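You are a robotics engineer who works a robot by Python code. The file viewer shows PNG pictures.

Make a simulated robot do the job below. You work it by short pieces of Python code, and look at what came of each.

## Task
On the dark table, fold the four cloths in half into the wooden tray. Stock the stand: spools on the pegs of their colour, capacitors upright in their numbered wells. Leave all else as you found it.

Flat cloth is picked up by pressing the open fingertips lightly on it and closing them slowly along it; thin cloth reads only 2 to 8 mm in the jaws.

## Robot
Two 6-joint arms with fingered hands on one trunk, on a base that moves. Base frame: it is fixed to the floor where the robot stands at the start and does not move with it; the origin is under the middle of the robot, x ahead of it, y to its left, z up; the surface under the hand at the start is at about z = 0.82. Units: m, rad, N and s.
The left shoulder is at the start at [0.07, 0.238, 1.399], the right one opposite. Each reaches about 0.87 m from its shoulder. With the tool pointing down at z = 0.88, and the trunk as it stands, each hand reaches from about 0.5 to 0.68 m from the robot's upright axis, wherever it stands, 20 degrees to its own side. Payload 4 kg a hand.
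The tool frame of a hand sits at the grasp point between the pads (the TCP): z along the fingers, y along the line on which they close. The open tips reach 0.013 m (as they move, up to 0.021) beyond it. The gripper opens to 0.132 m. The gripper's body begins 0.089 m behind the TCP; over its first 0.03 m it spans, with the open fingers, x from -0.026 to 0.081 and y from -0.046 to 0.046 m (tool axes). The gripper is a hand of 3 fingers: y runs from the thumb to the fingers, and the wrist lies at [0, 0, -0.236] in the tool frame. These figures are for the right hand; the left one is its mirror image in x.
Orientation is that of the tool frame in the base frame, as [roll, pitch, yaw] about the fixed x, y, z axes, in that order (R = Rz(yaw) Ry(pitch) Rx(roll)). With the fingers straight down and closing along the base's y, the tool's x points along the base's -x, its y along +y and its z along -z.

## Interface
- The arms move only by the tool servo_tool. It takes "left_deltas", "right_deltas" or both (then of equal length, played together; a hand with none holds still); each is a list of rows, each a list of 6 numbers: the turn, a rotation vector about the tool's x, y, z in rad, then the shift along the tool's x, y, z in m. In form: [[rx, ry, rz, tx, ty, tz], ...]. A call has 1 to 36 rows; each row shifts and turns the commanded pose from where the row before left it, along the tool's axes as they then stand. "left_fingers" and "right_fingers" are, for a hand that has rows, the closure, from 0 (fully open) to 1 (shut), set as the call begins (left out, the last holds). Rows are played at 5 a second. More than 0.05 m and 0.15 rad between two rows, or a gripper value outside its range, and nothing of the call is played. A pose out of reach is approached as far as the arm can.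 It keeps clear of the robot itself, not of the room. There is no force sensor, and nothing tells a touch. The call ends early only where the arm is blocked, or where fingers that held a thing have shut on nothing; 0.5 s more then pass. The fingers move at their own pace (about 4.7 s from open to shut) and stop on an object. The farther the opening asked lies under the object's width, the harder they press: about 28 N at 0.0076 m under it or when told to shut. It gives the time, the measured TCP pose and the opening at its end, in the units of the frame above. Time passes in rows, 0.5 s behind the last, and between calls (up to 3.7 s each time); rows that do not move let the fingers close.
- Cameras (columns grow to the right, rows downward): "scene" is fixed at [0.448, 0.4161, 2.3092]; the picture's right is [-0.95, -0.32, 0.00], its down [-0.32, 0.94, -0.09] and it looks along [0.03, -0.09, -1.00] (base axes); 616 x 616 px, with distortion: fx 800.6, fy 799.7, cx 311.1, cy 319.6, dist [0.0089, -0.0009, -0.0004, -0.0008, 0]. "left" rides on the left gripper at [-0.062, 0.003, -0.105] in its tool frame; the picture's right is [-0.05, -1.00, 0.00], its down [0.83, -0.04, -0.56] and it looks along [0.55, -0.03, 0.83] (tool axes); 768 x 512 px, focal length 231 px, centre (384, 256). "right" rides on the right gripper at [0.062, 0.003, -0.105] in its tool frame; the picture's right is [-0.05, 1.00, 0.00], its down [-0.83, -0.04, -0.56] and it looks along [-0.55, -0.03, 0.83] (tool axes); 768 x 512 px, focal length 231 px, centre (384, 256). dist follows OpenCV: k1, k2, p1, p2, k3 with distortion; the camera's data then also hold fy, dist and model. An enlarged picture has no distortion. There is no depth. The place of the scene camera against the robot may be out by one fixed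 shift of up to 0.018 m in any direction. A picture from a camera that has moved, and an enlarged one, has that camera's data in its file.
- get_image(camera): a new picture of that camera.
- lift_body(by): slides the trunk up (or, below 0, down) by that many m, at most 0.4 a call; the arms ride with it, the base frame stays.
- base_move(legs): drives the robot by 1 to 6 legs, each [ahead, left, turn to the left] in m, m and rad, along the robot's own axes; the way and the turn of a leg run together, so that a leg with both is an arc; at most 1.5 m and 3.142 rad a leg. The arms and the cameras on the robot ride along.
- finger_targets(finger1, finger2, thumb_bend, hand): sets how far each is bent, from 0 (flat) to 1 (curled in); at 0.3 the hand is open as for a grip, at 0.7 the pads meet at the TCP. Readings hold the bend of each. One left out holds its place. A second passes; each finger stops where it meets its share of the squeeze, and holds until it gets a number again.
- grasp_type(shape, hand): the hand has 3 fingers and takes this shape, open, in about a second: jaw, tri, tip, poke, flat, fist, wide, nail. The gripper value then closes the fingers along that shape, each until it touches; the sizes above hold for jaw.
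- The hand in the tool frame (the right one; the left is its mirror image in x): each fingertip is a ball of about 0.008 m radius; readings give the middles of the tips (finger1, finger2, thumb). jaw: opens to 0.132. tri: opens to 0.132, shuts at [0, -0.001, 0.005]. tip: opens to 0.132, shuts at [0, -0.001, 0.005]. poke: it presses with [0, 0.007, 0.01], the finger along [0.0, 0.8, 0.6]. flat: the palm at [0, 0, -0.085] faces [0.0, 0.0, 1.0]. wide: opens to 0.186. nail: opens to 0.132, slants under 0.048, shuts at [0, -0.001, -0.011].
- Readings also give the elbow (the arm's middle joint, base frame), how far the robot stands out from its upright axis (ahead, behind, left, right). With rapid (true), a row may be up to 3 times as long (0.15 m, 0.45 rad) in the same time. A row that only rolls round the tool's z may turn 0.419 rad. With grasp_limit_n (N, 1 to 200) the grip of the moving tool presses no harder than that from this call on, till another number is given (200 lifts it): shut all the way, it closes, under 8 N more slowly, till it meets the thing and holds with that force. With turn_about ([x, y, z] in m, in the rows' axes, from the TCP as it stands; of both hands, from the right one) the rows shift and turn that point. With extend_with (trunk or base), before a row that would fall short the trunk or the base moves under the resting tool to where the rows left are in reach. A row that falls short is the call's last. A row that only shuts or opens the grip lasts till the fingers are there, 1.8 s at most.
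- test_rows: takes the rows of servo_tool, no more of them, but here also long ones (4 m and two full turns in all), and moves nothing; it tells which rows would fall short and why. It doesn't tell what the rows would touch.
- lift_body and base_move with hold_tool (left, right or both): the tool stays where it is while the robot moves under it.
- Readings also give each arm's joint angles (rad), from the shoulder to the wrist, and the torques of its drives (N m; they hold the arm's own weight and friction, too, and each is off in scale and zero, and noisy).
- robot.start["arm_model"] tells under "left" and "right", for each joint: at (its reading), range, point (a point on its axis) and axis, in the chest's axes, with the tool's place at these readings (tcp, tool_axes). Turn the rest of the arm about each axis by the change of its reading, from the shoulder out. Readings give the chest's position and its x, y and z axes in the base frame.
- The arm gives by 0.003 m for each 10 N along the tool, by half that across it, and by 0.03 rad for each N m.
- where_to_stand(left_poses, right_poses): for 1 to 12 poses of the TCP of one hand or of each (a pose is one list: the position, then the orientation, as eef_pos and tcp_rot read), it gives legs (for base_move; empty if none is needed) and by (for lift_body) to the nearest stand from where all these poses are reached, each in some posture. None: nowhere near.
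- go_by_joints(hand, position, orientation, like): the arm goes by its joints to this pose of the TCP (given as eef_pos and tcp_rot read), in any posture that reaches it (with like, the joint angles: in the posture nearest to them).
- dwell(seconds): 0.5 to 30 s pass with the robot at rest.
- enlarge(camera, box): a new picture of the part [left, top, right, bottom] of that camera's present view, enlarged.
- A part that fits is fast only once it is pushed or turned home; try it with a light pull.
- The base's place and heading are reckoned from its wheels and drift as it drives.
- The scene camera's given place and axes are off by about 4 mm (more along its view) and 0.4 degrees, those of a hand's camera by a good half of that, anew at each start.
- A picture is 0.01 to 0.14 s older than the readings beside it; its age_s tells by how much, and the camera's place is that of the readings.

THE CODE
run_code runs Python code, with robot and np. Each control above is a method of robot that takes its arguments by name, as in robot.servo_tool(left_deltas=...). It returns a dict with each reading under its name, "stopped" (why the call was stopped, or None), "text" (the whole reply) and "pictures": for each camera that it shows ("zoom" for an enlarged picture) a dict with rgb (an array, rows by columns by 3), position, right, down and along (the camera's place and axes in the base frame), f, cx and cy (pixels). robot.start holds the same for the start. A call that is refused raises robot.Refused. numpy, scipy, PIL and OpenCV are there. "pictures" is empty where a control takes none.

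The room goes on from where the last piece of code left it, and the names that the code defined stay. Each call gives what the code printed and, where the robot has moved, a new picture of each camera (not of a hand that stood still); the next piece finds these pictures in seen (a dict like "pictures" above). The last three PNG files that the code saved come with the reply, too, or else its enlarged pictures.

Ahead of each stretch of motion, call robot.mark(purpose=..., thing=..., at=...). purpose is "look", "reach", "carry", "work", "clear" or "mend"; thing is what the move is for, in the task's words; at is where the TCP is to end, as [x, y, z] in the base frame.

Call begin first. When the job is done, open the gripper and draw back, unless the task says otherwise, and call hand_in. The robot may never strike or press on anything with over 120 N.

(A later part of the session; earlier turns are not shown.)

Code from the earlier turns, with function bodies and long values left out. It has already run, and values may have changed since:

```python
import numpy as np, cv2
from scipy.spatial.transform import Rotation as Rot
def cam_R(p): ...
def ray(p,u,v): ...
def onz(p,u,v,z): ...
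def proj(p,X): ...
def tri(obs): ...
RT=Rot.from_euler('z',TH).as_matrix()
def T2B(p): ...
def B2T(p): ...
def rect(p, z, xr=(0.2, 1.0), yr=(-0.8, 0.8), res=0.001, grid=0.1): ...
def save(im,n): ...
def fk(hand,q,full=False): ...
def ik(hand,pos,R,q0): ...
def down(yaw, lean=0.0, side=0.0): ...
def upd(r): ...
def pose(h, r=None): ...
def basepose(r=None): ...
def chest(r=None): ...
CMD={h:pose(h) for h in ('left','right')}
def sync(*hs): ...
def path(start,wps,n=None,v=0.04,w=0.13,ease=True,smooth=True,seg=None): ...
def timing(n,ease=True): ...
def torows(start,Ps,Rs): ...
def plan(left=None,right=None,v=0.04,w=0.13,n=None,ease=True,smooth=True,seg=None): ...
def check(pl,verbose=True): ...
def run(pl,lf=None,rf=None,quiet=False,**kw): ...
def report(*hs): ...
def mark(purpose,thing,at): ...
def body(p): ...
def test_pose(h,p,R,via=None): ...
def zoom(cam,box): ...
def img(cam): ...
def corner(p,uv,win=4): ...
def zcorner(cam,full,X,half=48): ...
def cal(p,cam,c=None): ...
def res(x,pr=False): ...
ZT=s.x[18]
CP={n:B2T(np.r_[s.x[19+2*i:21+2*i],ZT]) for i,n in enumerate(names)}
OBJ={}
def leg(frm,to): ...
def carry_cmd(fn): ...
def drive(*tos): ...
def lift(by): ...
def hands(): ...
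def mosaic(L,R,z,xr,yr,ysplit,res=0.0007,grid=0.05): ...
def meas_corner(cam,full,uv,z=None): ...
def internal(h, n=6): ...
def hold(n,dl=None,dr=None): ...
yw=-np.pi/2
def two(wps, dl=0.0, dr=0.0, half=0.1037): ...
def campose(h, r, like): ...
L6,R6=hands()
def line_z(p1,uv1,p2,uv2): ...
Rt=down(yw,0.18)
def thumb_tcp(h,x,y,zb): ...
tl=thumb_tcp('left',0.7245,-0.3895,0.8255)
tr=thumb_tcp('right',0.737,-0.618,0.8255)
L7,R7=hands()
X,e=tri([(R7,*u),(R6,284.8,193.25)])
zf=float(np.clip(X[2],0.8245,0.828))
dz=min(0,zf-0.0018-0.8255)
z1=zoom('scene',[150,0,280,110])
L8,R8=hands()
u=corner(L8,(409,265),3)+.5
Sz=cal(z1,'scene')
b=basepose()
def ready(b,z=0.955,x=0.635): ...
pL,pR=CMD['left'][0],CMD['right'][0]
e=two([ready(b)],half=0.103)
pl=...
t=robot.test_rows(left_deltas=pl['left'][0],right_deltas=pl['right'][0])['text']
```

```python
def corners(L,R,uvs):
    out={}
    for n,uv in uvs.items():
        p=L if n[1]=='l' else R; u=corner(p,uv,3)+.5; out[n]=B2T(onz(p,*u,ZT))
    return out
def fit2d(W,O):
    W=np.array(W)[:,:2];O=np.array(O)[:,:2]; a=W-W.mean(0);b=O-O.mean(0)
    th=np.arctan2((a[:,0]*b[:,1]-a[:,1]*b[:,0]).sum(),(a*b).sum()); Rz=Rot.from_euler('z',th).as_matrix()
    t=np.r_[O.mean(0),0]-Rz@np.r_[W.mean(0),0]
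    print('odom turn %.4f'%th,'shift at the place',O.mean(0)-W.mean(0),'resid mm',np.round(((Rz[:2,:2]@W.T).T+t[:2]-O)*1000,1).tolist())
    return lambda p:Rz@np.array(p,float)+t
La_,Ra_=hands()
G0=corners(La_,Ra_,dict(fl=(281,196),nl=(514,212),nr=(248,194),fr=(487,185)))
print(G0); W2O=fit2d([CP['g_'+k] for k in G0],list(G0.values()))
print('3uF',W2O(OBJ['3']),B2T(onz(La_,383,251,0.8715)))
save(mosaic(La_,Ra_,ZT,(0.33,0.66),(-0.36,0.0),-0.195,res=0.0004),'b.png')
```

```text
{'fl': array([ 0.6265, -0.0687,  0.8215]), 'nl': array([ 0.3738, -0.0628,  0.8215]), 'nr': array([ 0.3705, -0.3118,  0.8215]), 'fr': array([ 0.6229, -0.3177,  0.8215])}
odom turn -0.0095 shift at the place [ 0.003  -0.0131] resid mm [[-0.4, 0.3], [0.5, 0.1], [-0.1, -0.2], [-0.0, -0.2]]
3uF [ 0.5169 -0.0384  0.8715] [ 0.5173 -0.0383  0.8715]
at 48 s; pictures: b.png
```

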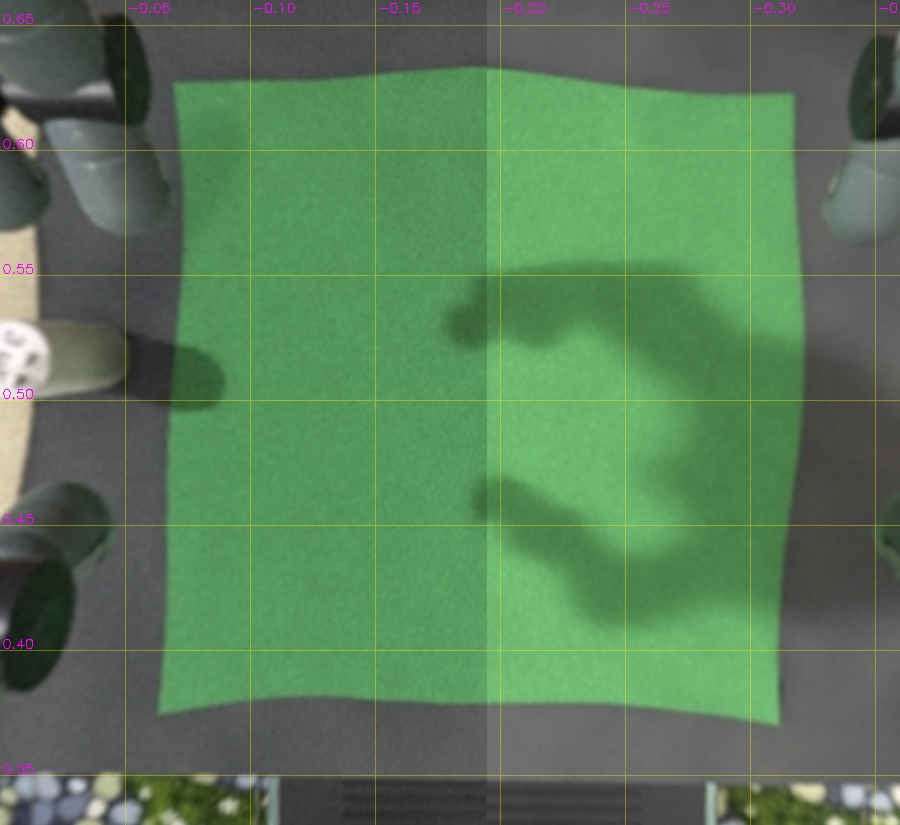

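```python
for h in ('left','right'): CMD[h]=internal(h)
def descend(gl,gr,Rl,Rr,name):
    pl=plan(left=[(gl+[0.004,0,0.05],Rl),(gl+[0,0,0.008],Rl),(gl,Rl)],right=[(gr+[0.004,0,0.05],Rr),(gr+[0,0,0.008],Rr),(gr,Rr)],seg=[3,2.5,2],n=8)
    t=robot.test_rows(left_deltas=pl['left'][0],right_deltas=pl['right'][0])['text']
    if 'short' in t: print(t); return None
    mark('reach',name,gr); return run(pl)
def track(prev,L,R):
    # follow the four corners from their last places
    out={}
    for n,X in prev.items():
        p=L if n[1]=='l' else R; out[n]=(p,proj(p,T2B(X))[0])
    return out
gl=np.array([0.5045,-0.093,0.8315]); gr=np.array([0.500,-0.298,0.8315]); ywg=yw-0.02
r=descend(gl,gr,down(ywg,0.008),down(ywg,-0.002),'green cloth')
if r is not None:
    Lb_,Rb_=hands()
    a=zoom('left',[250,130,530,316]); b=zoom('right',[250,130,530,316])
    save(np.vstack([a['rgb'],b['rgb']]),'a.png')
```

```text
left pos [ 0.5038 -0.0935  0.8346] err mm [-0.7 -0.5  3.1] rot err [-0.     0.001  0.003] w 0.045 tips [[-0.0118, 0.0305, 0.0054], [0.0118, 0.0296, 0.005], [-0.0002, -0.0331, 0.0044]] 
   q [0.766, -0.236, 0.0, 0.778, -0.169, -1.55, 0.161] tau [15.55, -1.82, -2.12, 4.61, 0.11, 0.47, 0.23]
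right pos [ 0.4996 -0.2983  0.8347] err mm [-0.4 -0.3  3.2] rot err [-0.    -0.008 -0.003] w 0.0444 tips [[0.0117, 0.0311, 0.0043], [-0.0122, 0.0313, 0.0048], [0.0, -0.031, 0.0039]] 
   q [0.768, -0.246, 0.0, 0.773, -0.178, -1.552, 0.187] tau [12.94, -2.82, 0.21, 3.57, 0.13, -0.01, 0.08]
t 50.1 base [-0.119  -0.1874 -0.0083] chest z 1.3087
at 50 s; pictures: scene, right, left, a.png
```

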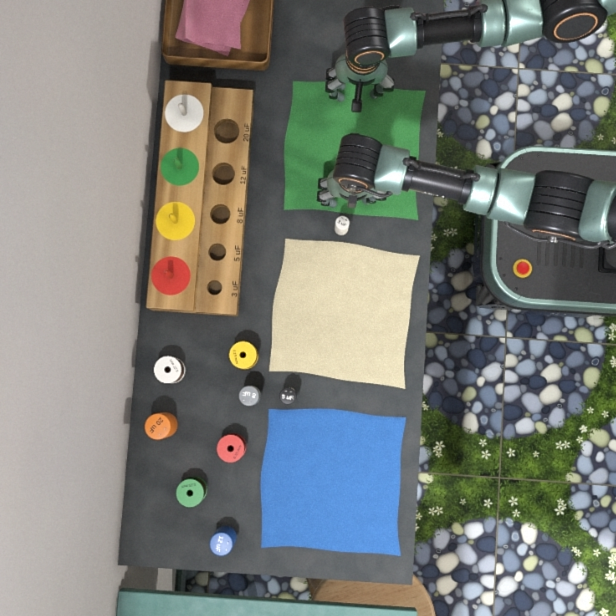

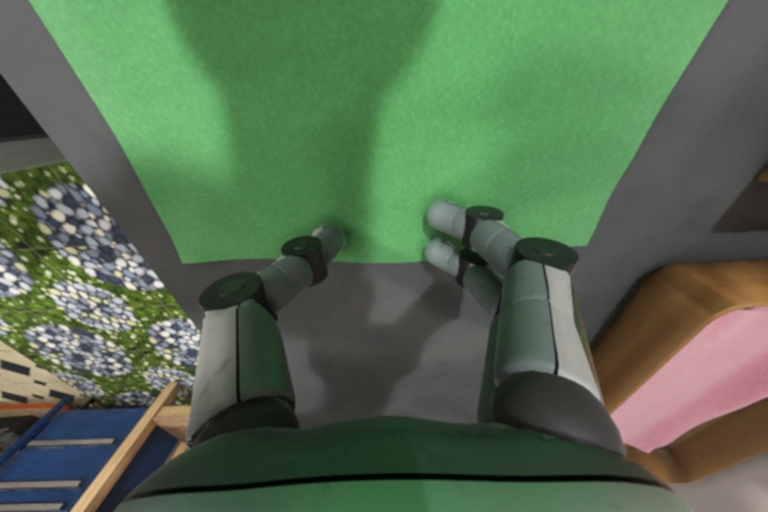

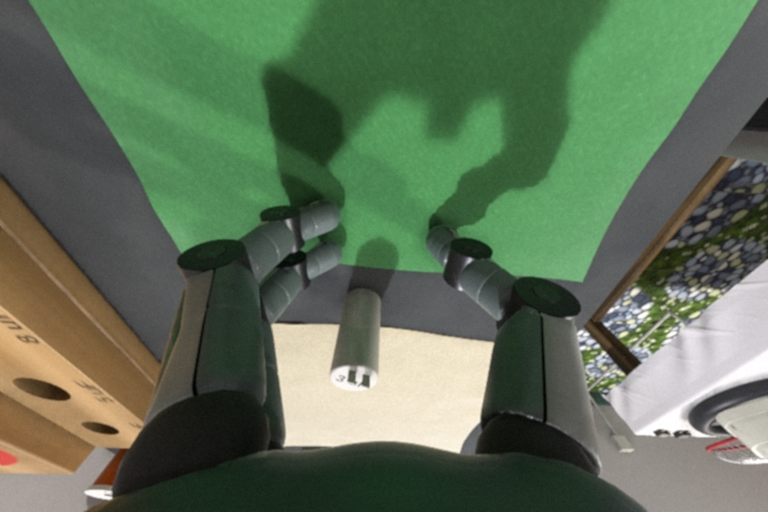

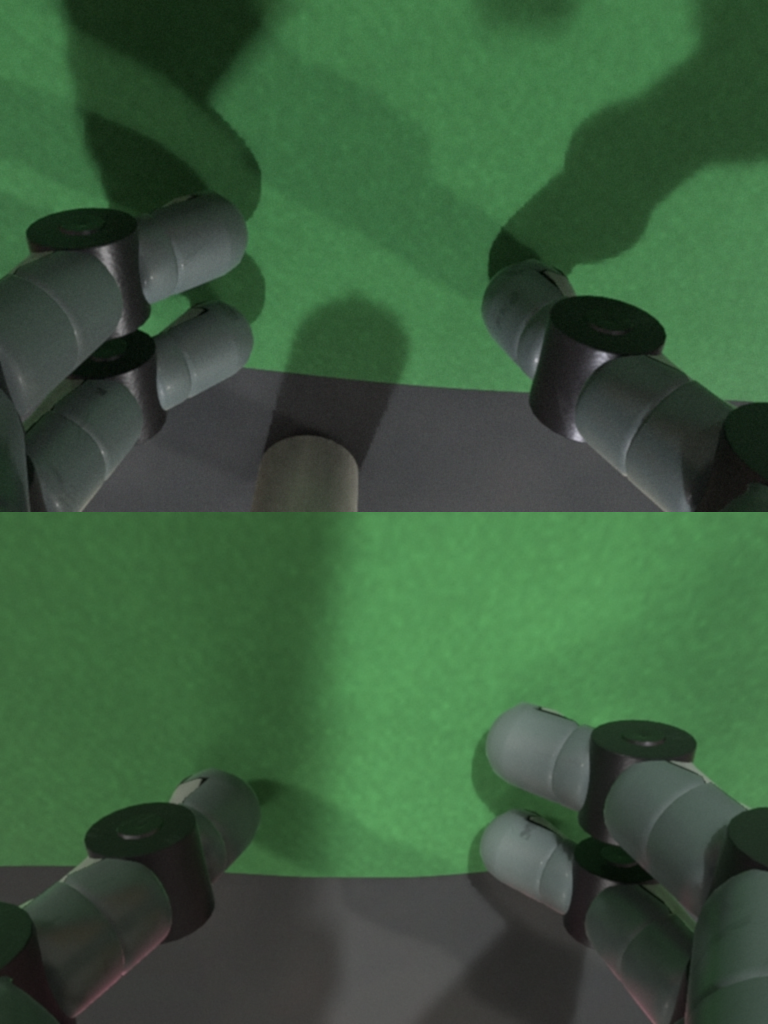

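```python
mark('work','green cloth',gr)
r=run(hold(3,[0,0,0],[0,0,0]),lf=0.82,rf=0.82)
def edges(L,R,col,yl,yr,x0=0.33,x1=0.66):
    # near and far edge of the cloth a little inboard of each hand
    out=[]
    for p,y in ((L,yl),(R,yr)):
        xs=np.arange(x0,x1,0.0005); P=np.stack([xs,np.full_like(xs,y),np.full_like(xs,ZT)],1)@RT.T
        uv=proj(p,P).astype(np.float32); c=cv2.remap(p['rgb'],uv[None,:,0]-.5,uv[None,:,1]-.5,cv2.INTER_LINEAR)[0].astype(float)
        m=col(c); i=np.where(m)[0]; out.append((xs[i[0]],xs[i[-1]]))
    return np.array(out)
gcol=lambda c:(c[:,1]>1.25*c[:,0])&(c[:,1]>1.2*c[:,2])
E0=edges(Lb_,Rb_,gcol,gl[1]-0.015,gr[1]+0.015,0.35); Lc_,Rc_=hands(); E1=edges(Lc_,Rc_,gcol,gl[1]-0.015,gr[1]+0.015,0.35); print(E0,E1,E1-E0)
```

```text
STOPPED stopped in row 3 (left hand): the held thing left the tool; the commanded pose is now the measured one
t: 51.9
left_eef_pos: [0.5116, 0.0427, 0.8346]
left_tcp_rot: [3.133, 0.0, 1.819]
left_gripper_width: 0.0246
left_shape: jaw
left_bend: [0.62, 0.62, 0.63]
left_fingertips: [[-0.0111, 0.0227, 0.0049], [0.0121, 0.0215, 0.005], [0.0001, -0.0216, 0.0041]]
left_joint angles: [0.763, -0.236, 0.0, 0.791, -0.173, -1.555, 0.159]
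left_joint torques: [16.35, -3.4, -2.17, 5.94, 0.1, 0.03, 0.18]
left_elbow: [0.192, 0.018, 1.104]
right_eef_pos: [0.5603, -0.1571, 0.8333]
right_tcp_rot: [-3.14, 0.002, 1.813]
right_gripper_width: 0.0093
right_shape: jaw
right_bend: [0.7, 0.7, 0.68]
right_fingertips: [[0.0117, 0.01, 0.0039], [-0.0115, 0.0102, 0.0048], [0.0, -0.0091, 0.0017]]
right_joint angles: [0.768, -0.246, 0.0, 0.773, -0.178, -1.555, 0.185]
right_joint torques: [14.09, -4.07, 0.21, 5.22, 0.0, 0.04, 0.02]
right_elbow: [0.273, -0.293, 1.106]
left joints allow a turn about the tool's z of: [3.142, -2.793]
right joints allow a turn about the tool's z of: [2.793, -3.142]
trunk travel left (down, up): [-0.755, 0.185]
robot x, y, heading: [-0.0657, -0.212, 0.257]
stands out: [0.68, 0.24, 0.3, 0.3]
chest position: [-0.0605, -0.215, 1.3084]
chest axes: [[0.9681, 0.2506, -0.0031], [-0.2506, 0.9681, 0.0], [0.0029, 0.0008, 1.0]]
stopped in row 3 (left hand): the held thing left the tool; the commanded pose is now the measured one
[[0.38   0.6285]
 [0.375  0.6225]] [[0.3745 0.618 ]
 [0.399  0.608 ]] [[-0.0055 -0.0105]
 [ 0.024  -0.0145]]
at 52 s; pictures: scene, right, left
```

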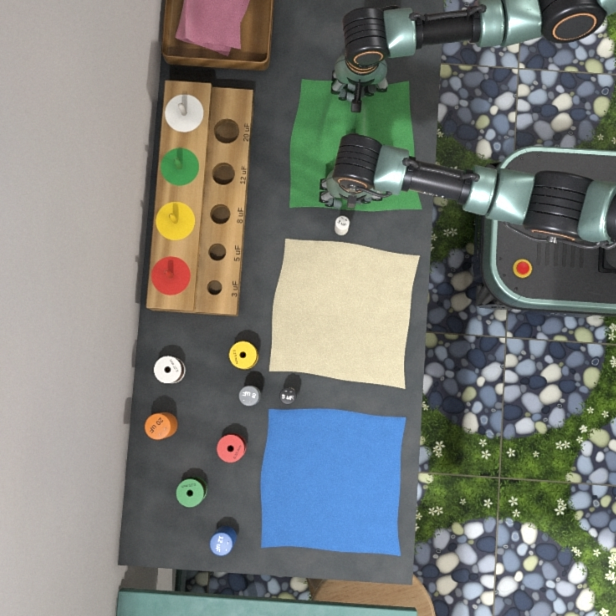

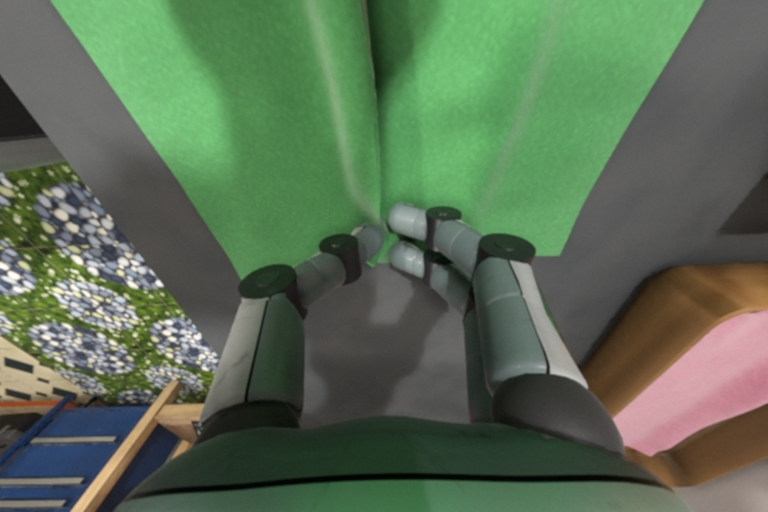

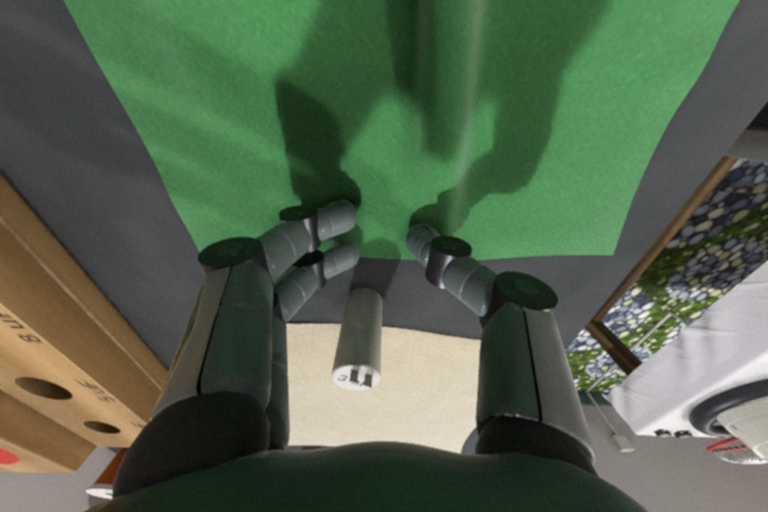

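```python
for y in (-0.085,-0.093,-0.108,-0.13): print(y,edges(Lc_,Rc_,gcol,y,-0.39-y,0.35).tolist())
Sg=cal(zoom('scene',[275,70,435,230]),'scene')
a=rect(Sg,ZT,(0.33,0.66),(-0.345,0.015),0.0004,0.05); b=mosaic(Lc_,Rc_,ZT,(0.33,0.66),(-0.36,0.0),-0.195,res=0.0004)
save(np.hstack([a,b]),'b.png')
for h in ('left','right'): CMD[h]=internal(h); print(h,CMD[h][0],Rot.from_matrix(CMD[h][1]@down(ywg).T).as_rotvec())
```

```text
-0.085 [[0.3675, 0.6170000000000002], [0.4015, 0.6070000000000002]]
-0.093 [[0.37, 0.6175000000000002], [0.4005, 0.6070000000000002]]
-0.108 [[0.3745, 0.6180000000000002], [0.399, 0.6080000000000002]]
-0.13 [[0.38, 0.6175000000000002], [0.3965, 0.6115000000000002]]
left [ 0.5043 -0.093   0.8331] [-0.0019 -0.0093  0.0011]
right [ 0.4996 -0.298   0.8331] [-0.0017 -0.0019 -0.0013]
at 52 s; pictures: scene, b.png
```

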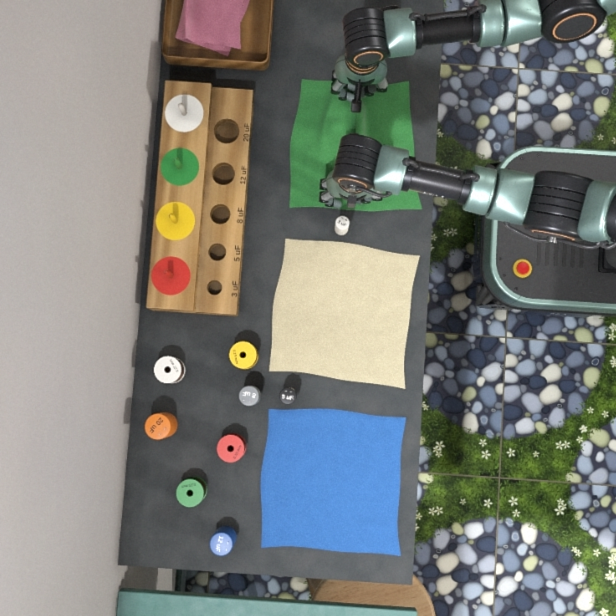

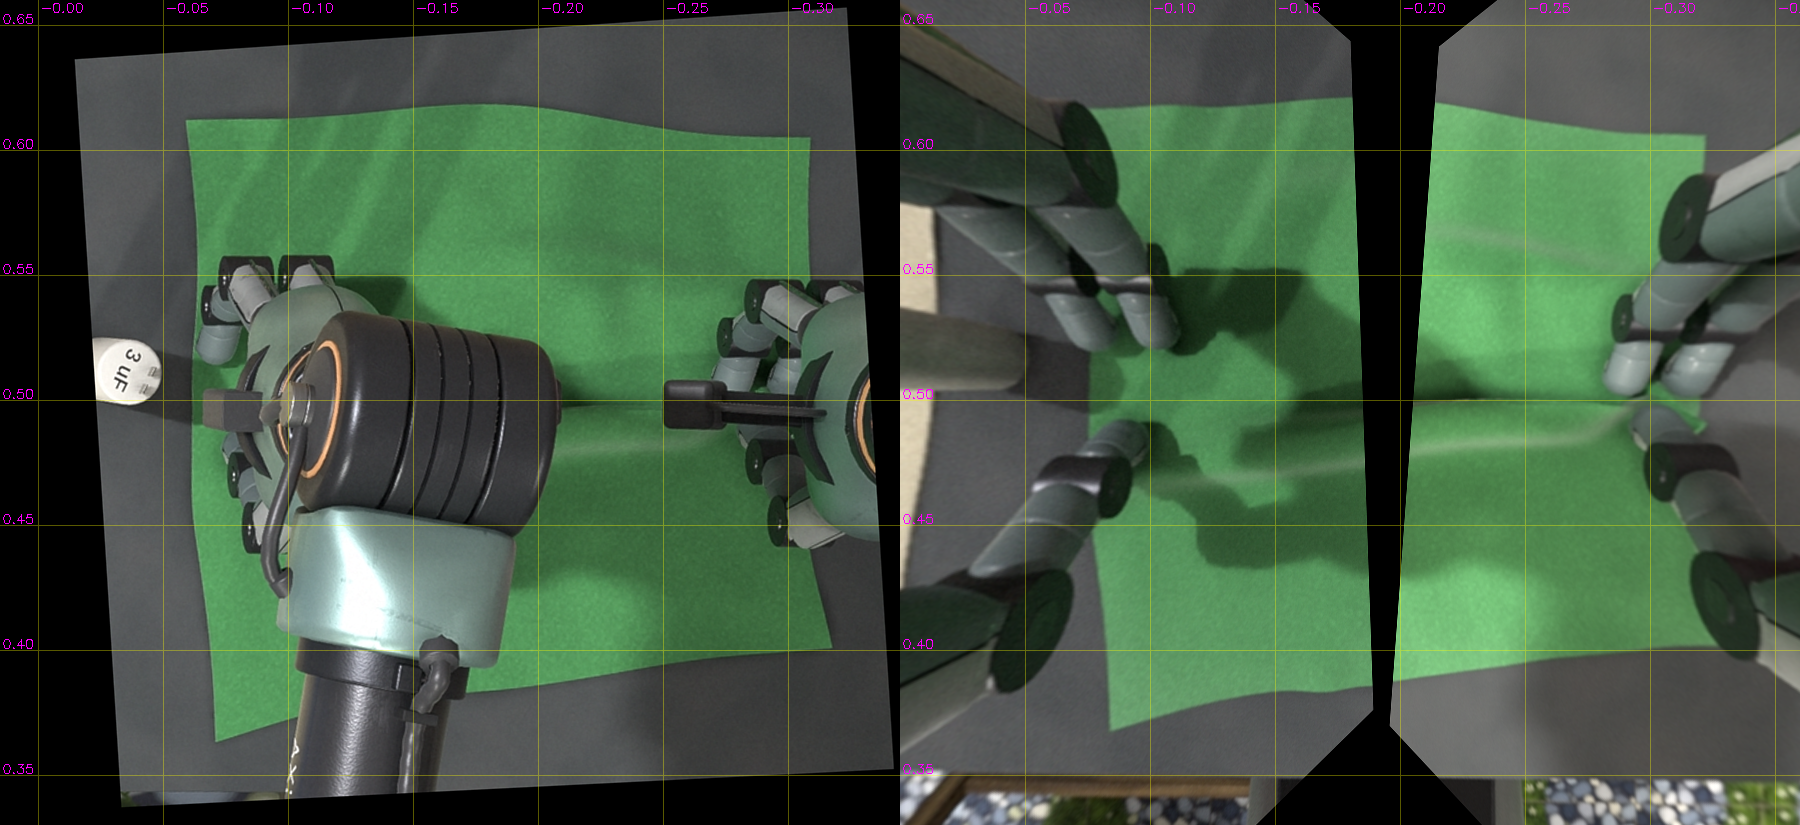

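```python
pL=CMD['left'][0]; gl2=np.array([0.4895,-0.0945,0.8325]); Rl=down(ywg,0.015)
pl=plan(left=[(pL+[-0.001,0,0.008],Rl),(gl2+[0,0,0.008],Rl),(gl2,Rl)],right=[CMD['right']],seg=None,n=6,ease=False) if False else None
a=plan(left=[(pL+[-0.001,0,0.008],Rl),(gl2+[0,0,0.008],Rl),(gl2,Rl)],seg=[1,3,2],n=6,ease=False)
a.update(hold(6,None,[0,0,-0.0005]))
mark('mend','green cloth',gl2)
r=run(a,lf=0.63,rf=1.0)
Ld_,Rd_=hands(); E2=edges(Ld_,Rd_,gcol,-0.108,-0.283,0.35); print(E2)
```

```text
left pos [ 0.4892 -0.0948  0.8353] err mm [-0.3 -0.3  2.8] rot err [-0.     0.001  0.003] w 0.0501 tips [[-0.0117, 0.0327, 0.006], [0.0115, 0.0326, 0.0054], [0.0009, -0.0339, 0.0047]] 
   q [0.682, -0.253, 0.0, 0.925, -0.197, -1.604, 0.145] tau [15.45, -1.96, -1.72, 4.88, 0.03, 0.29, 0.19]
right pos [ 0.4993 -0.2985  0.8331] err mm [-0.3 -0.5  0.5] rot err [0.002 0.002 0.   ] w 0.006 tips [[0.0118, 0.0044, 0.0021], [-0.0125, 0.0073, 0.0034], [-0.0004, -0.0036, 0.0005]] 
   q [0.77, -0.246, 0.0, 0.766, -0.176, -1.55, 0.187] tau [14.4, -2.77, 0.23, 4.45, 0.03, -0.12, 0.09]
t 53.6 base [-0.119  -0.1874 -0.0083] chest z 1.3086
[[0.3745 0.6035]
 [0.402  0.6035]]
at 54 s; pictures: scene, right, left
```

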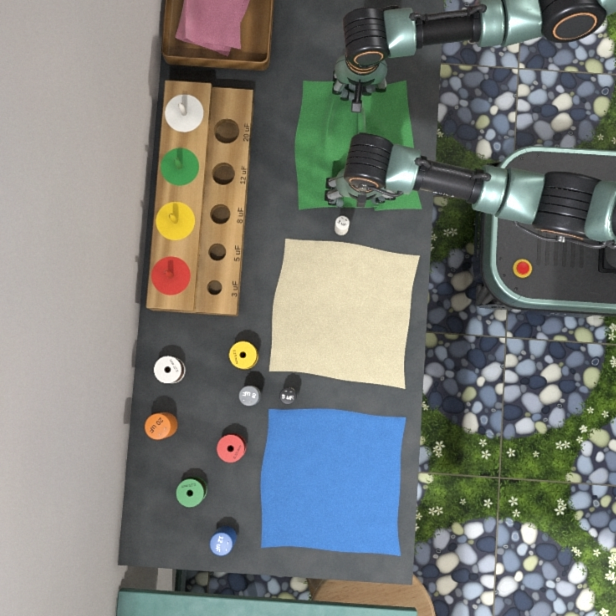

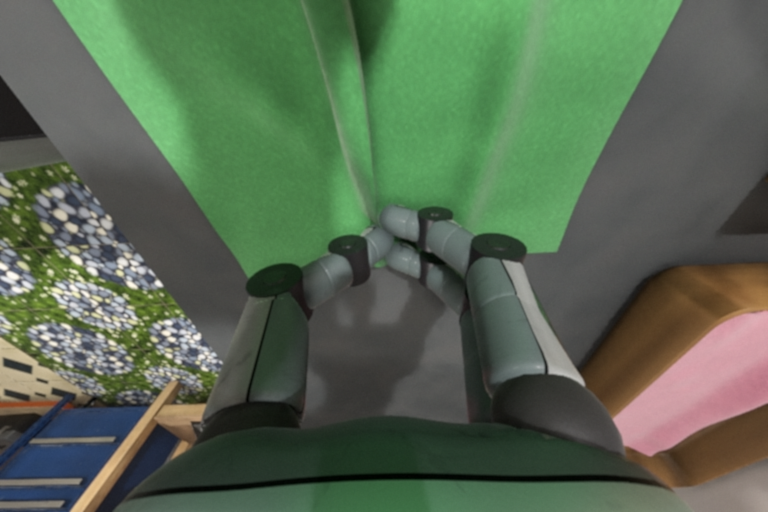

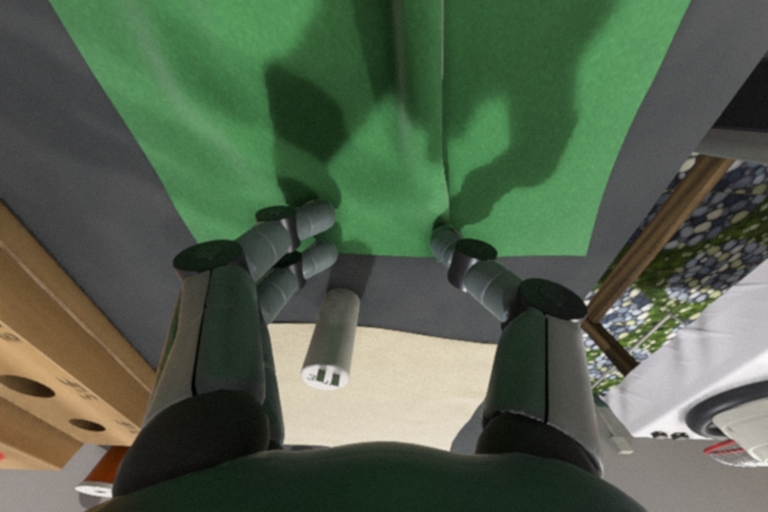

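```python
a=zoom('left',[340,140,540,273]); b=zoom('scene',[310,150,410,250]); c=zoom('right',[300,160,470,273])
save(np.vstack([a['rgb'],c['rgb']]),'a.png'); save(b['rgb'],'b.png')
```

```text
at 54 s; pictures: a.png, b.png
```

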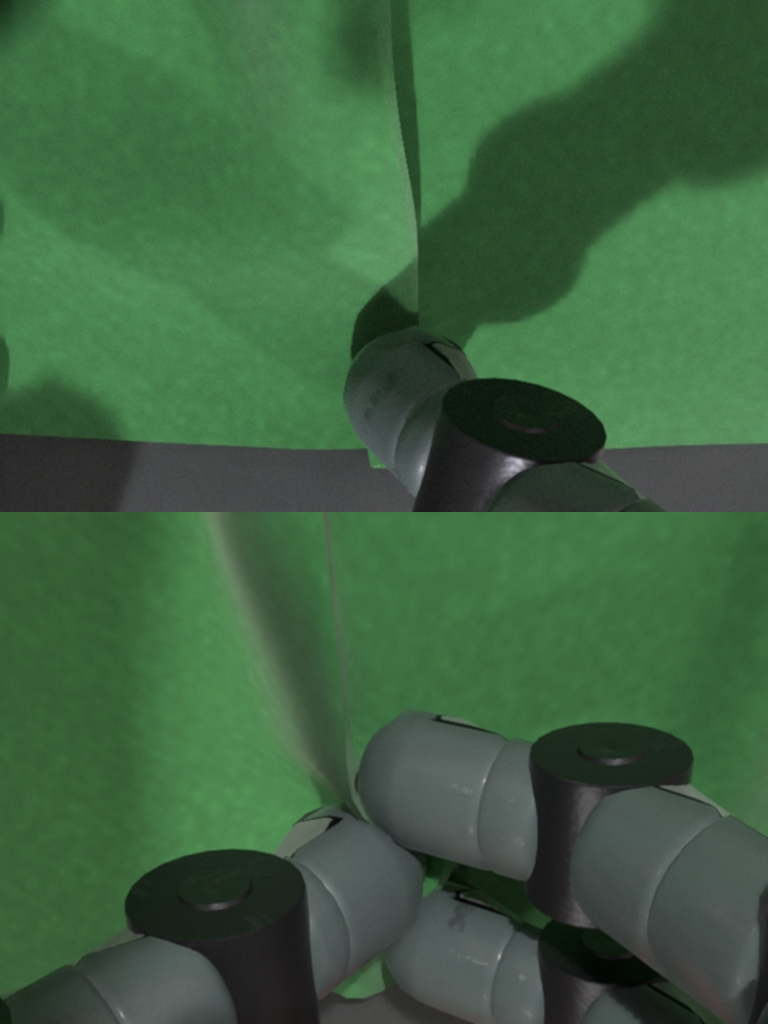

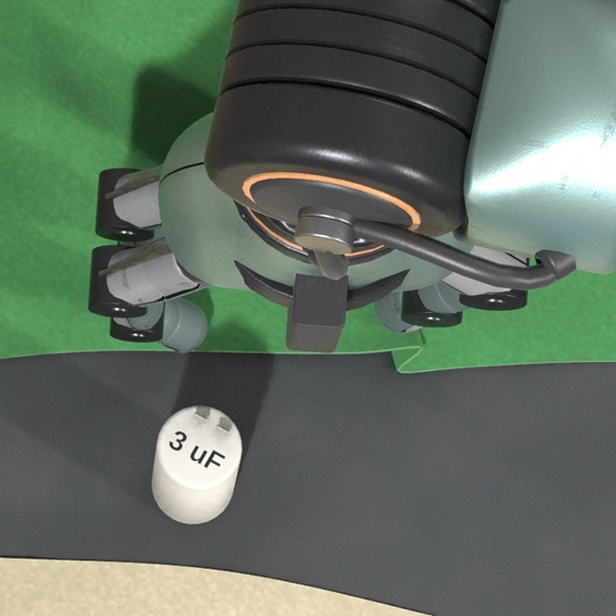

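```python
mark('work','green cloth',gl2)
r=run(hold(9,[0,0,0.0003],None),lf=1.0)
Ld_,Rd_=hands(); E3=edges(Ld_,Rd_,gcol,-0.108,-0.283,0.35); print(E3,E3-E2)
a=zoom('left',[300,140,500,273]); b=zoom('scene',[310,150,410,250])
save(a['rgb'],'a.png'); save(b['rgb'],'b.png')
```

```text
STOPPED stopped in row 2 (left hand): the held thing left the tool; the commanded pose is now the measured one
t: 56.7
left_eef_pos: [0.4971, 0.0379, 0.833]
left_tcp_rot: [3.124, 0.0, 1.819]
left_gripper_width: 0.0042
left_shape: jaw
left_bend: [0.76, 0.76, 0.63]
left_fingertips: [[-0.0112, -0.0067, 0.002], [0.0122, -0.0059, 0.002], [-0.0001, -0.0164, 0.0021]]
left_joint angles: [0.677, -0.251, 0.0, 0.927, -0.199, -1.599, 0.145]
left_joint torques: [16.41, -3.82, -1.77, 6.27, 0.06, -0.06, 0.14]
left_elbow: [0.175, 0.009, 1.086]
right_eef_pos: [0.5605, -0.1569, 0.833]
right_tcp_rot: [-3.14, 0.002, 1.815]
right_gripper_width: 0.006
right_shape: jaw
right_bend: [0.72, 0.71, 0.7]
right_fingertips: [[0.0118, 0.0044, 0.0021], [-0.0125, 0.0073, 0.0034], [-0.0004, -0.0036, 0.0005]]
right_joint angles: [0.77, -0.246, 0.0, 0.768, -0.178, -1.553, 0.185]
right_joint torques: [14.31, -3.68, 0.25, 4.63, -0.06, 0.15, 0.06]
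right_elbow: [0.274, -0.293, 1.106]
left joints allow a turn about the tool's z of: [3.142, -2.793]
trunk travel left (down, up): [-0.754, 0.186]
robot x, y, heading: [-0.0657, -0.2119, 0.257]
stands out: [0.67, 0.24, 0.3, 0.3]
chest position: [-0.0607, -0.215, 1.3084]
chest axes: [[0.9681, 0.2507, -0.0029], [-0.2507, 0.9681, -0.0001], [0.0028, 0.0008, 1.0]]
stopped in row 2 (left hand): the held thing left the tool; the commanded pose is now the measured one
[[0.382  0.604 ]
 [0.403  0.6035]] [[0.0075 0.0005]
 [0.001  0.    ]]
at 57 s; pictures: scene, left, a.png, b.png
```

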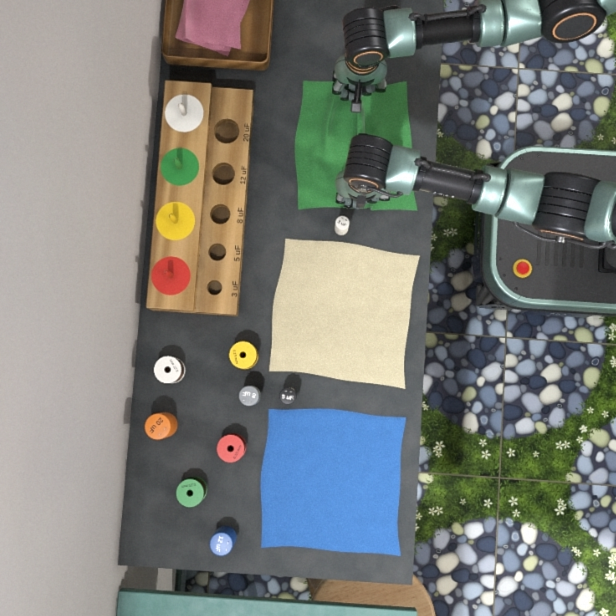

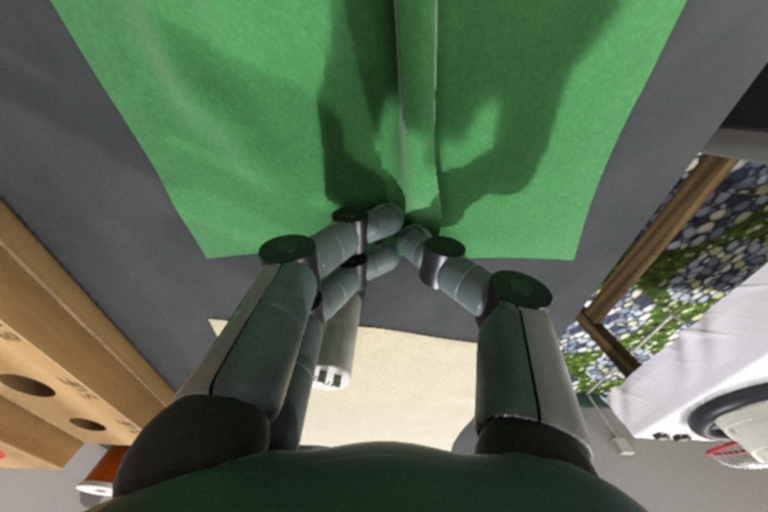

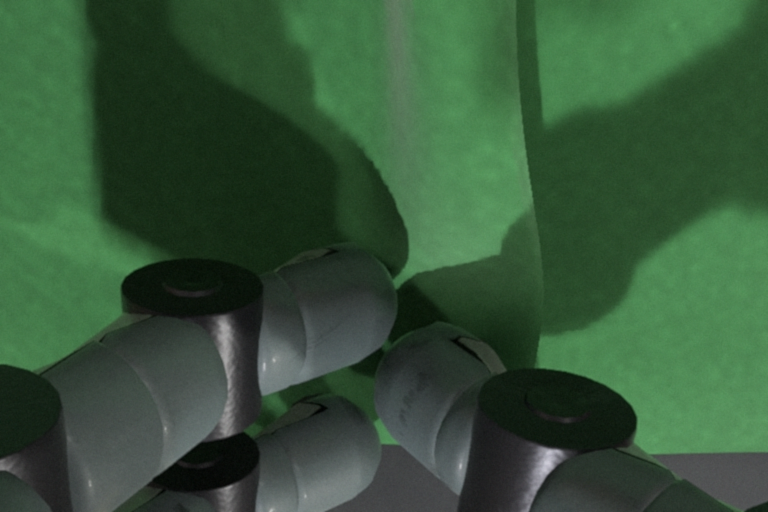

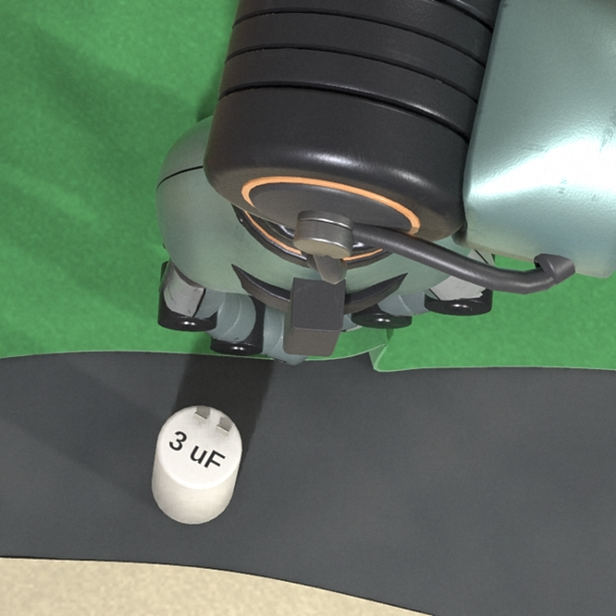

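```python
CMD['left']=internal('left'); pL=CMD['left'][0]; print(pL)
p1=np.array([pL[0]+0.003,-0.0945,0.8300]); p2=p1+[0.027,0,0]
pl=plan(left=[(p1,Rl),(p2,Rl)],seg=[1,5],n=6,ease=False,smooth=False)
mark('mend','green cloth',p2)
r=run(pl)
Ld_,Rd_=hands(); E4=edges(Ld_,Rd_,gcol,-0.108,-0.283,0.35); print(E4,E4-E3)
b=zoom('scene',[310,150,410,250])
```

```text
[ 0.4932 -0.0941  0.8305]
left pos [ 0.5197 -0.0941  0.8322] err mm [-3.5  0.4  2.2] rot err [ 0.002 -0.001  0.003] w 0.0 tips [[-0.0122, -0.0055, 0.0027], [0.0122, -0.0059, 0.002], [0.0005, -0.0077, 0.0004]] 
   q [0.846, -0.227, 0.0, 0.634, -0.154, -1.477, 0.176] tau [18.29, -2.27, -2.05, 6.66, 0.13, 0.07, 0.19]
t 58.5 base [-0.119  -0.1874 -0.0083] chest z 1.3085
[[0.3895 0.614 ]
 [0.404  0.605 ]] [[0.0075 0.01  ]
 [0.001  0.0015]]
at 58 s; pictures: scene, left, 303_zoom.png
```

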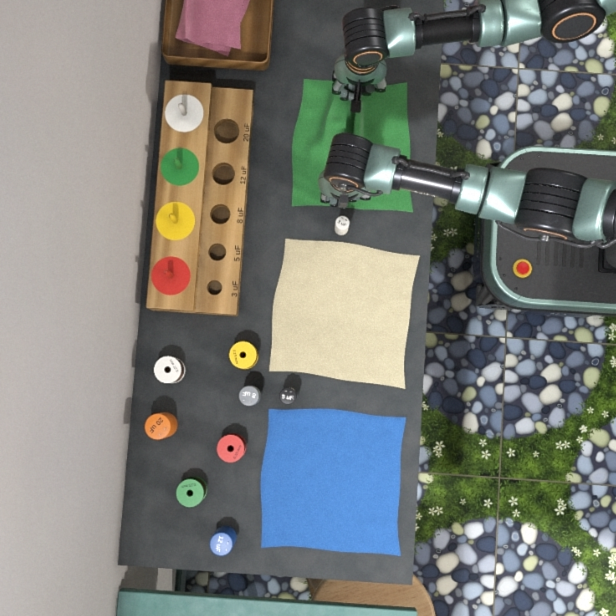

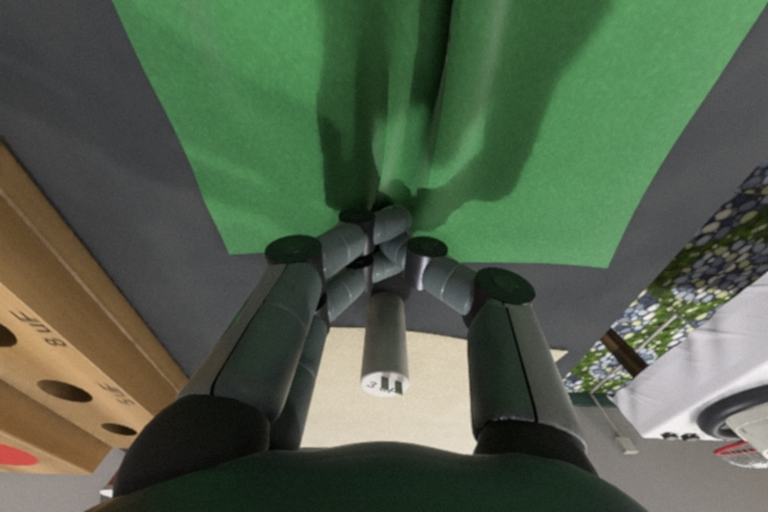

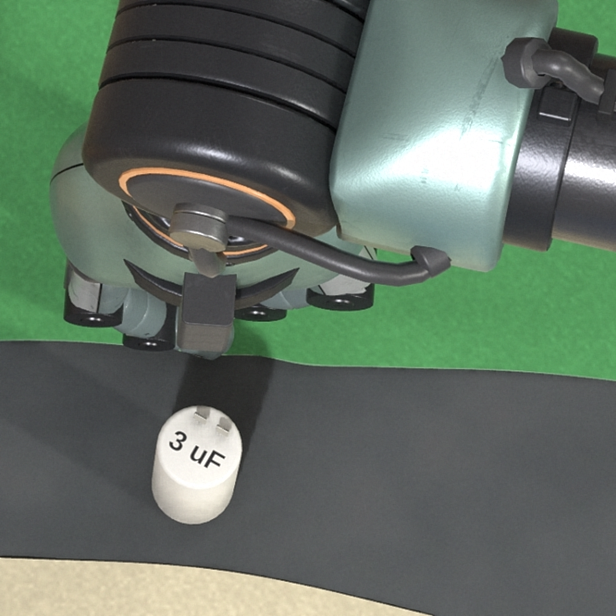

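```python
a=zoom('left',[270,60,540,240]); b=zoom('left',[320,170,470,270]); save(np.vstack([a['rgb'],b['rgb']]),'a.png')
save(mosaic(Ld_,Rd_,ZT,(0.36,0.64),(-0.34,-0.04),-0.195,res=0.0004),'b.png')
for y in (-0.085,-0.093,-0.108,-0.13): print(y,edges(Ld_,Rd_,gcol,y,-0.39-y,0.35).tolist())
```

```text
-0.085 [[0.385, 0.6125000000000003], [0.4055, 0.6030000000000002]]
-0.093 [[0.387, 0.6130000000000002], [0.405, 0.6035000000000001]]
-0.108 [[0.3895, 0.6140000000000002], [0.404, 0.6050000000000002]]
-0.13 [[0.3925, 0.6135000000000002], [0.4025, 0.6090000000000002]]
at 58 s; pictures: a.png, b.png
```

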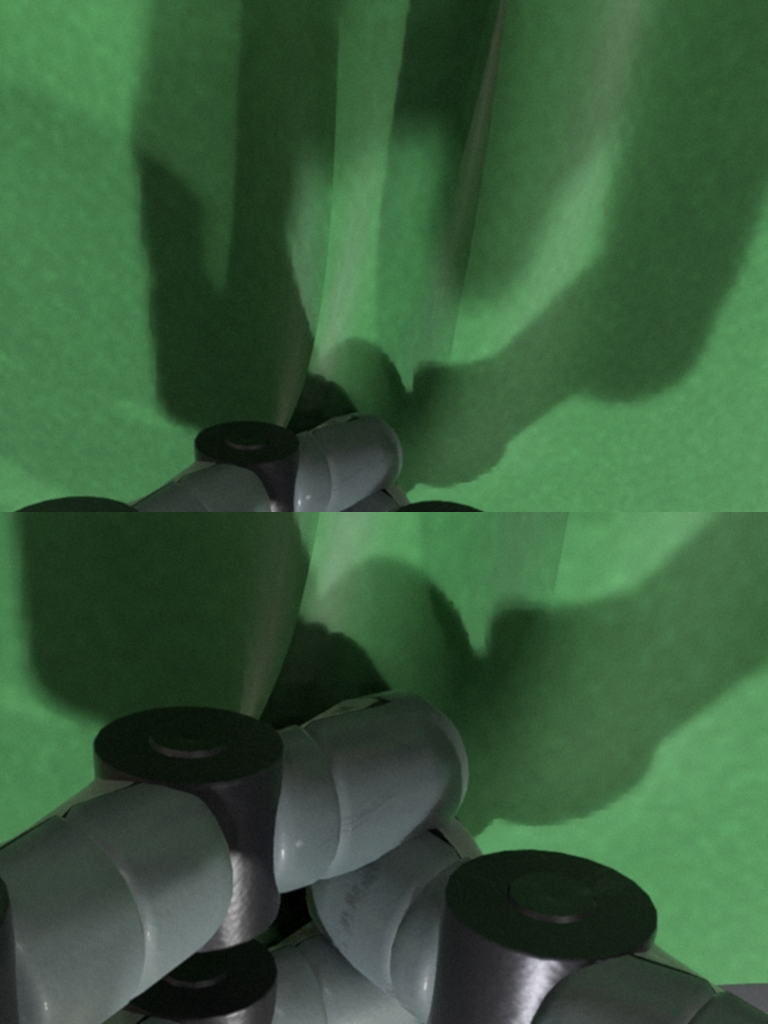

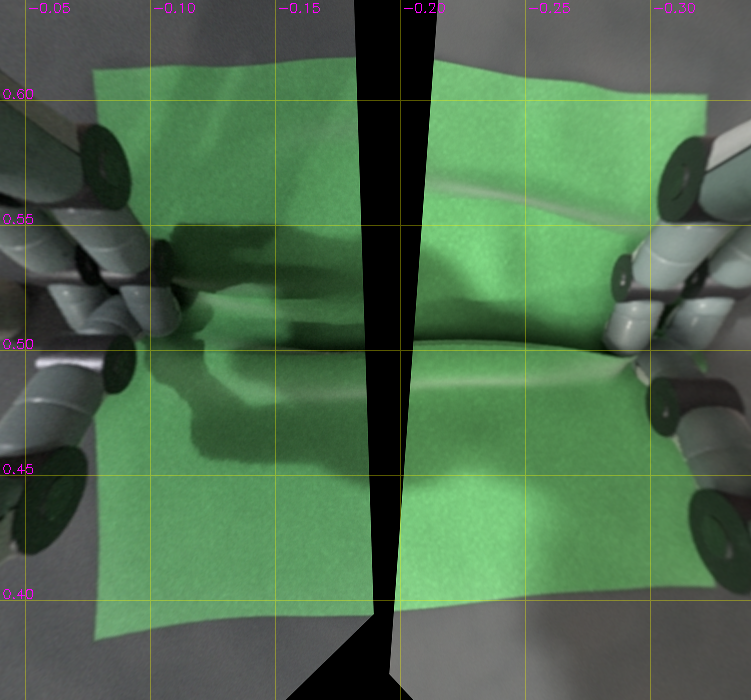

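```python
pL=CMD['left'][0]; gl3=np.array([0.506,-0.096,0.832])
pl=plan(left=[(pL+[-0.004,0,0.012],Rl),(np.r_[0.512,-0.0955,0.855],Rl),(gl3+[0,0,0.022],Rl)],seg=[1,1.5,5],n=7,ease=False)
mark('mend','green cloth',gl3+[0,0,0.022])
r=run(pl,lf=0.63)
Ld_,Rd_=hands()
for y in (-0.085,-0.096,-0.108): print(y,edges(Ld_,Rd_,gcol,y,-0.39-y,0.35).tolist())
save(mosaic(Ld_,Rd_,ZT,(0.36,0.64),(-0.34,-0.04),-0.195,res=0.0004),'b.png')
```

```text
left pos [ 0.5024 -0.0959  0.856 ] err mm [-3.6  0.1  2. ] rot err [-0.    -0.001  0.003] w 0.0474 tips [[-0.0121, 0.0312, 0.005], [0.0115, 0.0317, 0.0047], [-0.0001, -0.0332, 0.004]] 
   q [0.737, -0.251, 0.0, 0.899, -0.19, -1.63, 0.15] tau [17.93, -3.16, -1.92, 6.81, 0.1, 0.12, 0.15]
t 60.1 base [-0.119  -0.1874 -0.0083] chest z 1.3085
-0.085 [[0.3845, 0.6130000000000002], [0.4055, 0.6030000000000002]]
-0.096 [[0.387, 0.6135000000000002], [0.405, 0.6030000000000002]]
-0.108 [[0.389, 0.6140000000000002], [0.404, 0.6050000000000002]]
at 60 s; pictures: scene, left, b.png
```

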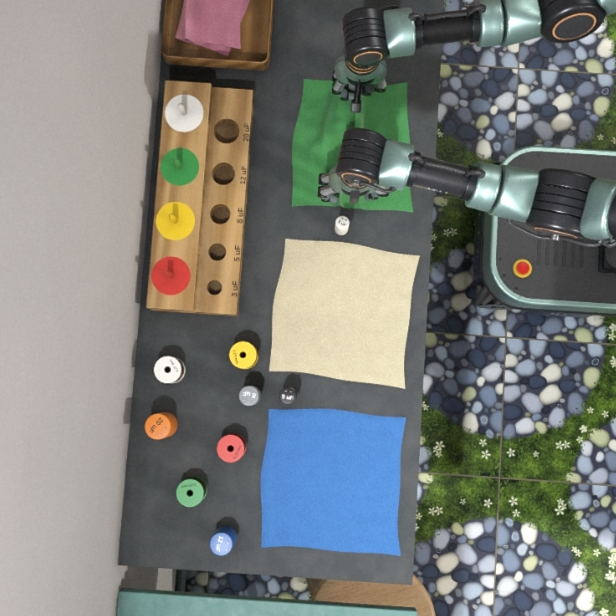

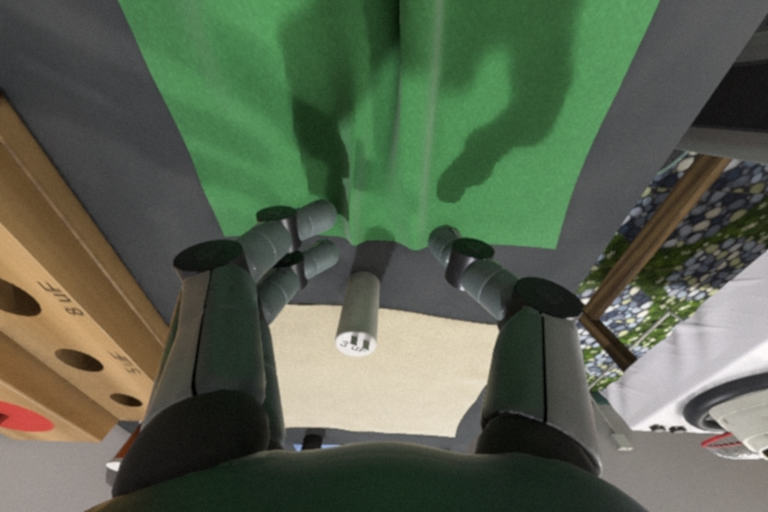

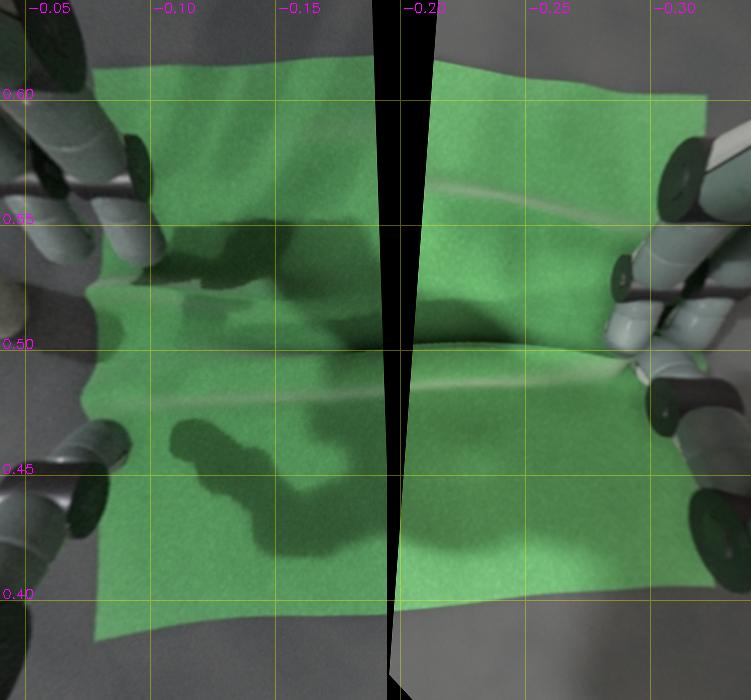

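```python
CMD['left']=internal('left'); print(CMD['left'][0],Rot.from_matrix(CMD['left'][1]@down(ywg).T).as_rotvec())
gl3=np.array([0.503,-0.098,0.8322]); Rl=down(ywg,0.015)
pl=plan(left=[(gl3+[0,0,0.006],Rl),(gl3,Rl)],seg=[2,2],n=4,ease=False)
print(robot.test_rows(left_deltas=pl['left'][0])['text'][:200])
mark('mend','green cloth',gl3)
r=run(pl)
mark('work','green cloth',gl3)
pl=plan(left=[(gl3+[0,0,-0.0012],Rl)],n=10,ease=False)
r=run(pl,lf=1.0)
Le_,Re_=hands()
for y in (-0.088,-0.098,-0.108): print(y,edges(Le_,Re_,gcol,y,-0.39-y,0.35).tolist())
a=zoom('left',[300,140,500,273]); b=zoom('scene',[310,150,410,250])
```

```text
[ 0.5032 -0.0954  0.8557] [ 0.0002 -0.0149  0.0047]
every row is in reach
left fingertips at the last pose, as now bent (base frame): [[0.545, 0.033, 0.828], [0.539, 0.056, 0.828], [0.479, 0.029, 0.828]]
left pos [ 0.5031 -0.0984  0.835 ] err mm [ 0.1 -0.4  2.8] rot err [-0.    -0.001  0.003] w 0.048 tips [[-0.0121, 0.0312, 0.005], [0.0115, 0.0317, 0.0047], [-0.0001, -0.0332, 0.004]] 
   q [0.752, -0.248, 0.0, 0.806, -0.183, -1.553, 0.164] tau [16.09, -3.51, -1.89, 5.84, 0.13, 0.23, 0.15]
t 61.3 base [-0.119  -0.1874 -0.0083] chest z 1.3085
left pos [ 0.5031 -0.099   0.8346] err mm [ 0.1 -1.   3.6] rot err [-0.    -0.003  0.003] w 0.0066 tips [[-0.0119, -0.006, 0.0018], [0.0116, -0.0052, 0.003], [0.0001, -0.0178, 0.0019]] 
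   q [0.75, -0.248, 0.0, 0.806, -0.183, -1.552, 0.166] tau [15.32, -1.8, -1.96, 4.62, -0.02, -0.06, 0.2]
t 65.9 base [-0.119  -0.1873 -0.0083] chest z 1.3085
-0.088 [[0.4005, 0.5715000000000001], [0.4045, 0.6010000000000002]]
-0.098 [[0.402, 0.5730000000000002], [0.4045, 0.5995000000000001]]
-0.108 [[0.403, 0.5730000000000002], [0.4045, 0.5985000000000003]]
at 66 s; pictures: scene, left, 322_zoom.png, 323_zoom.png
```

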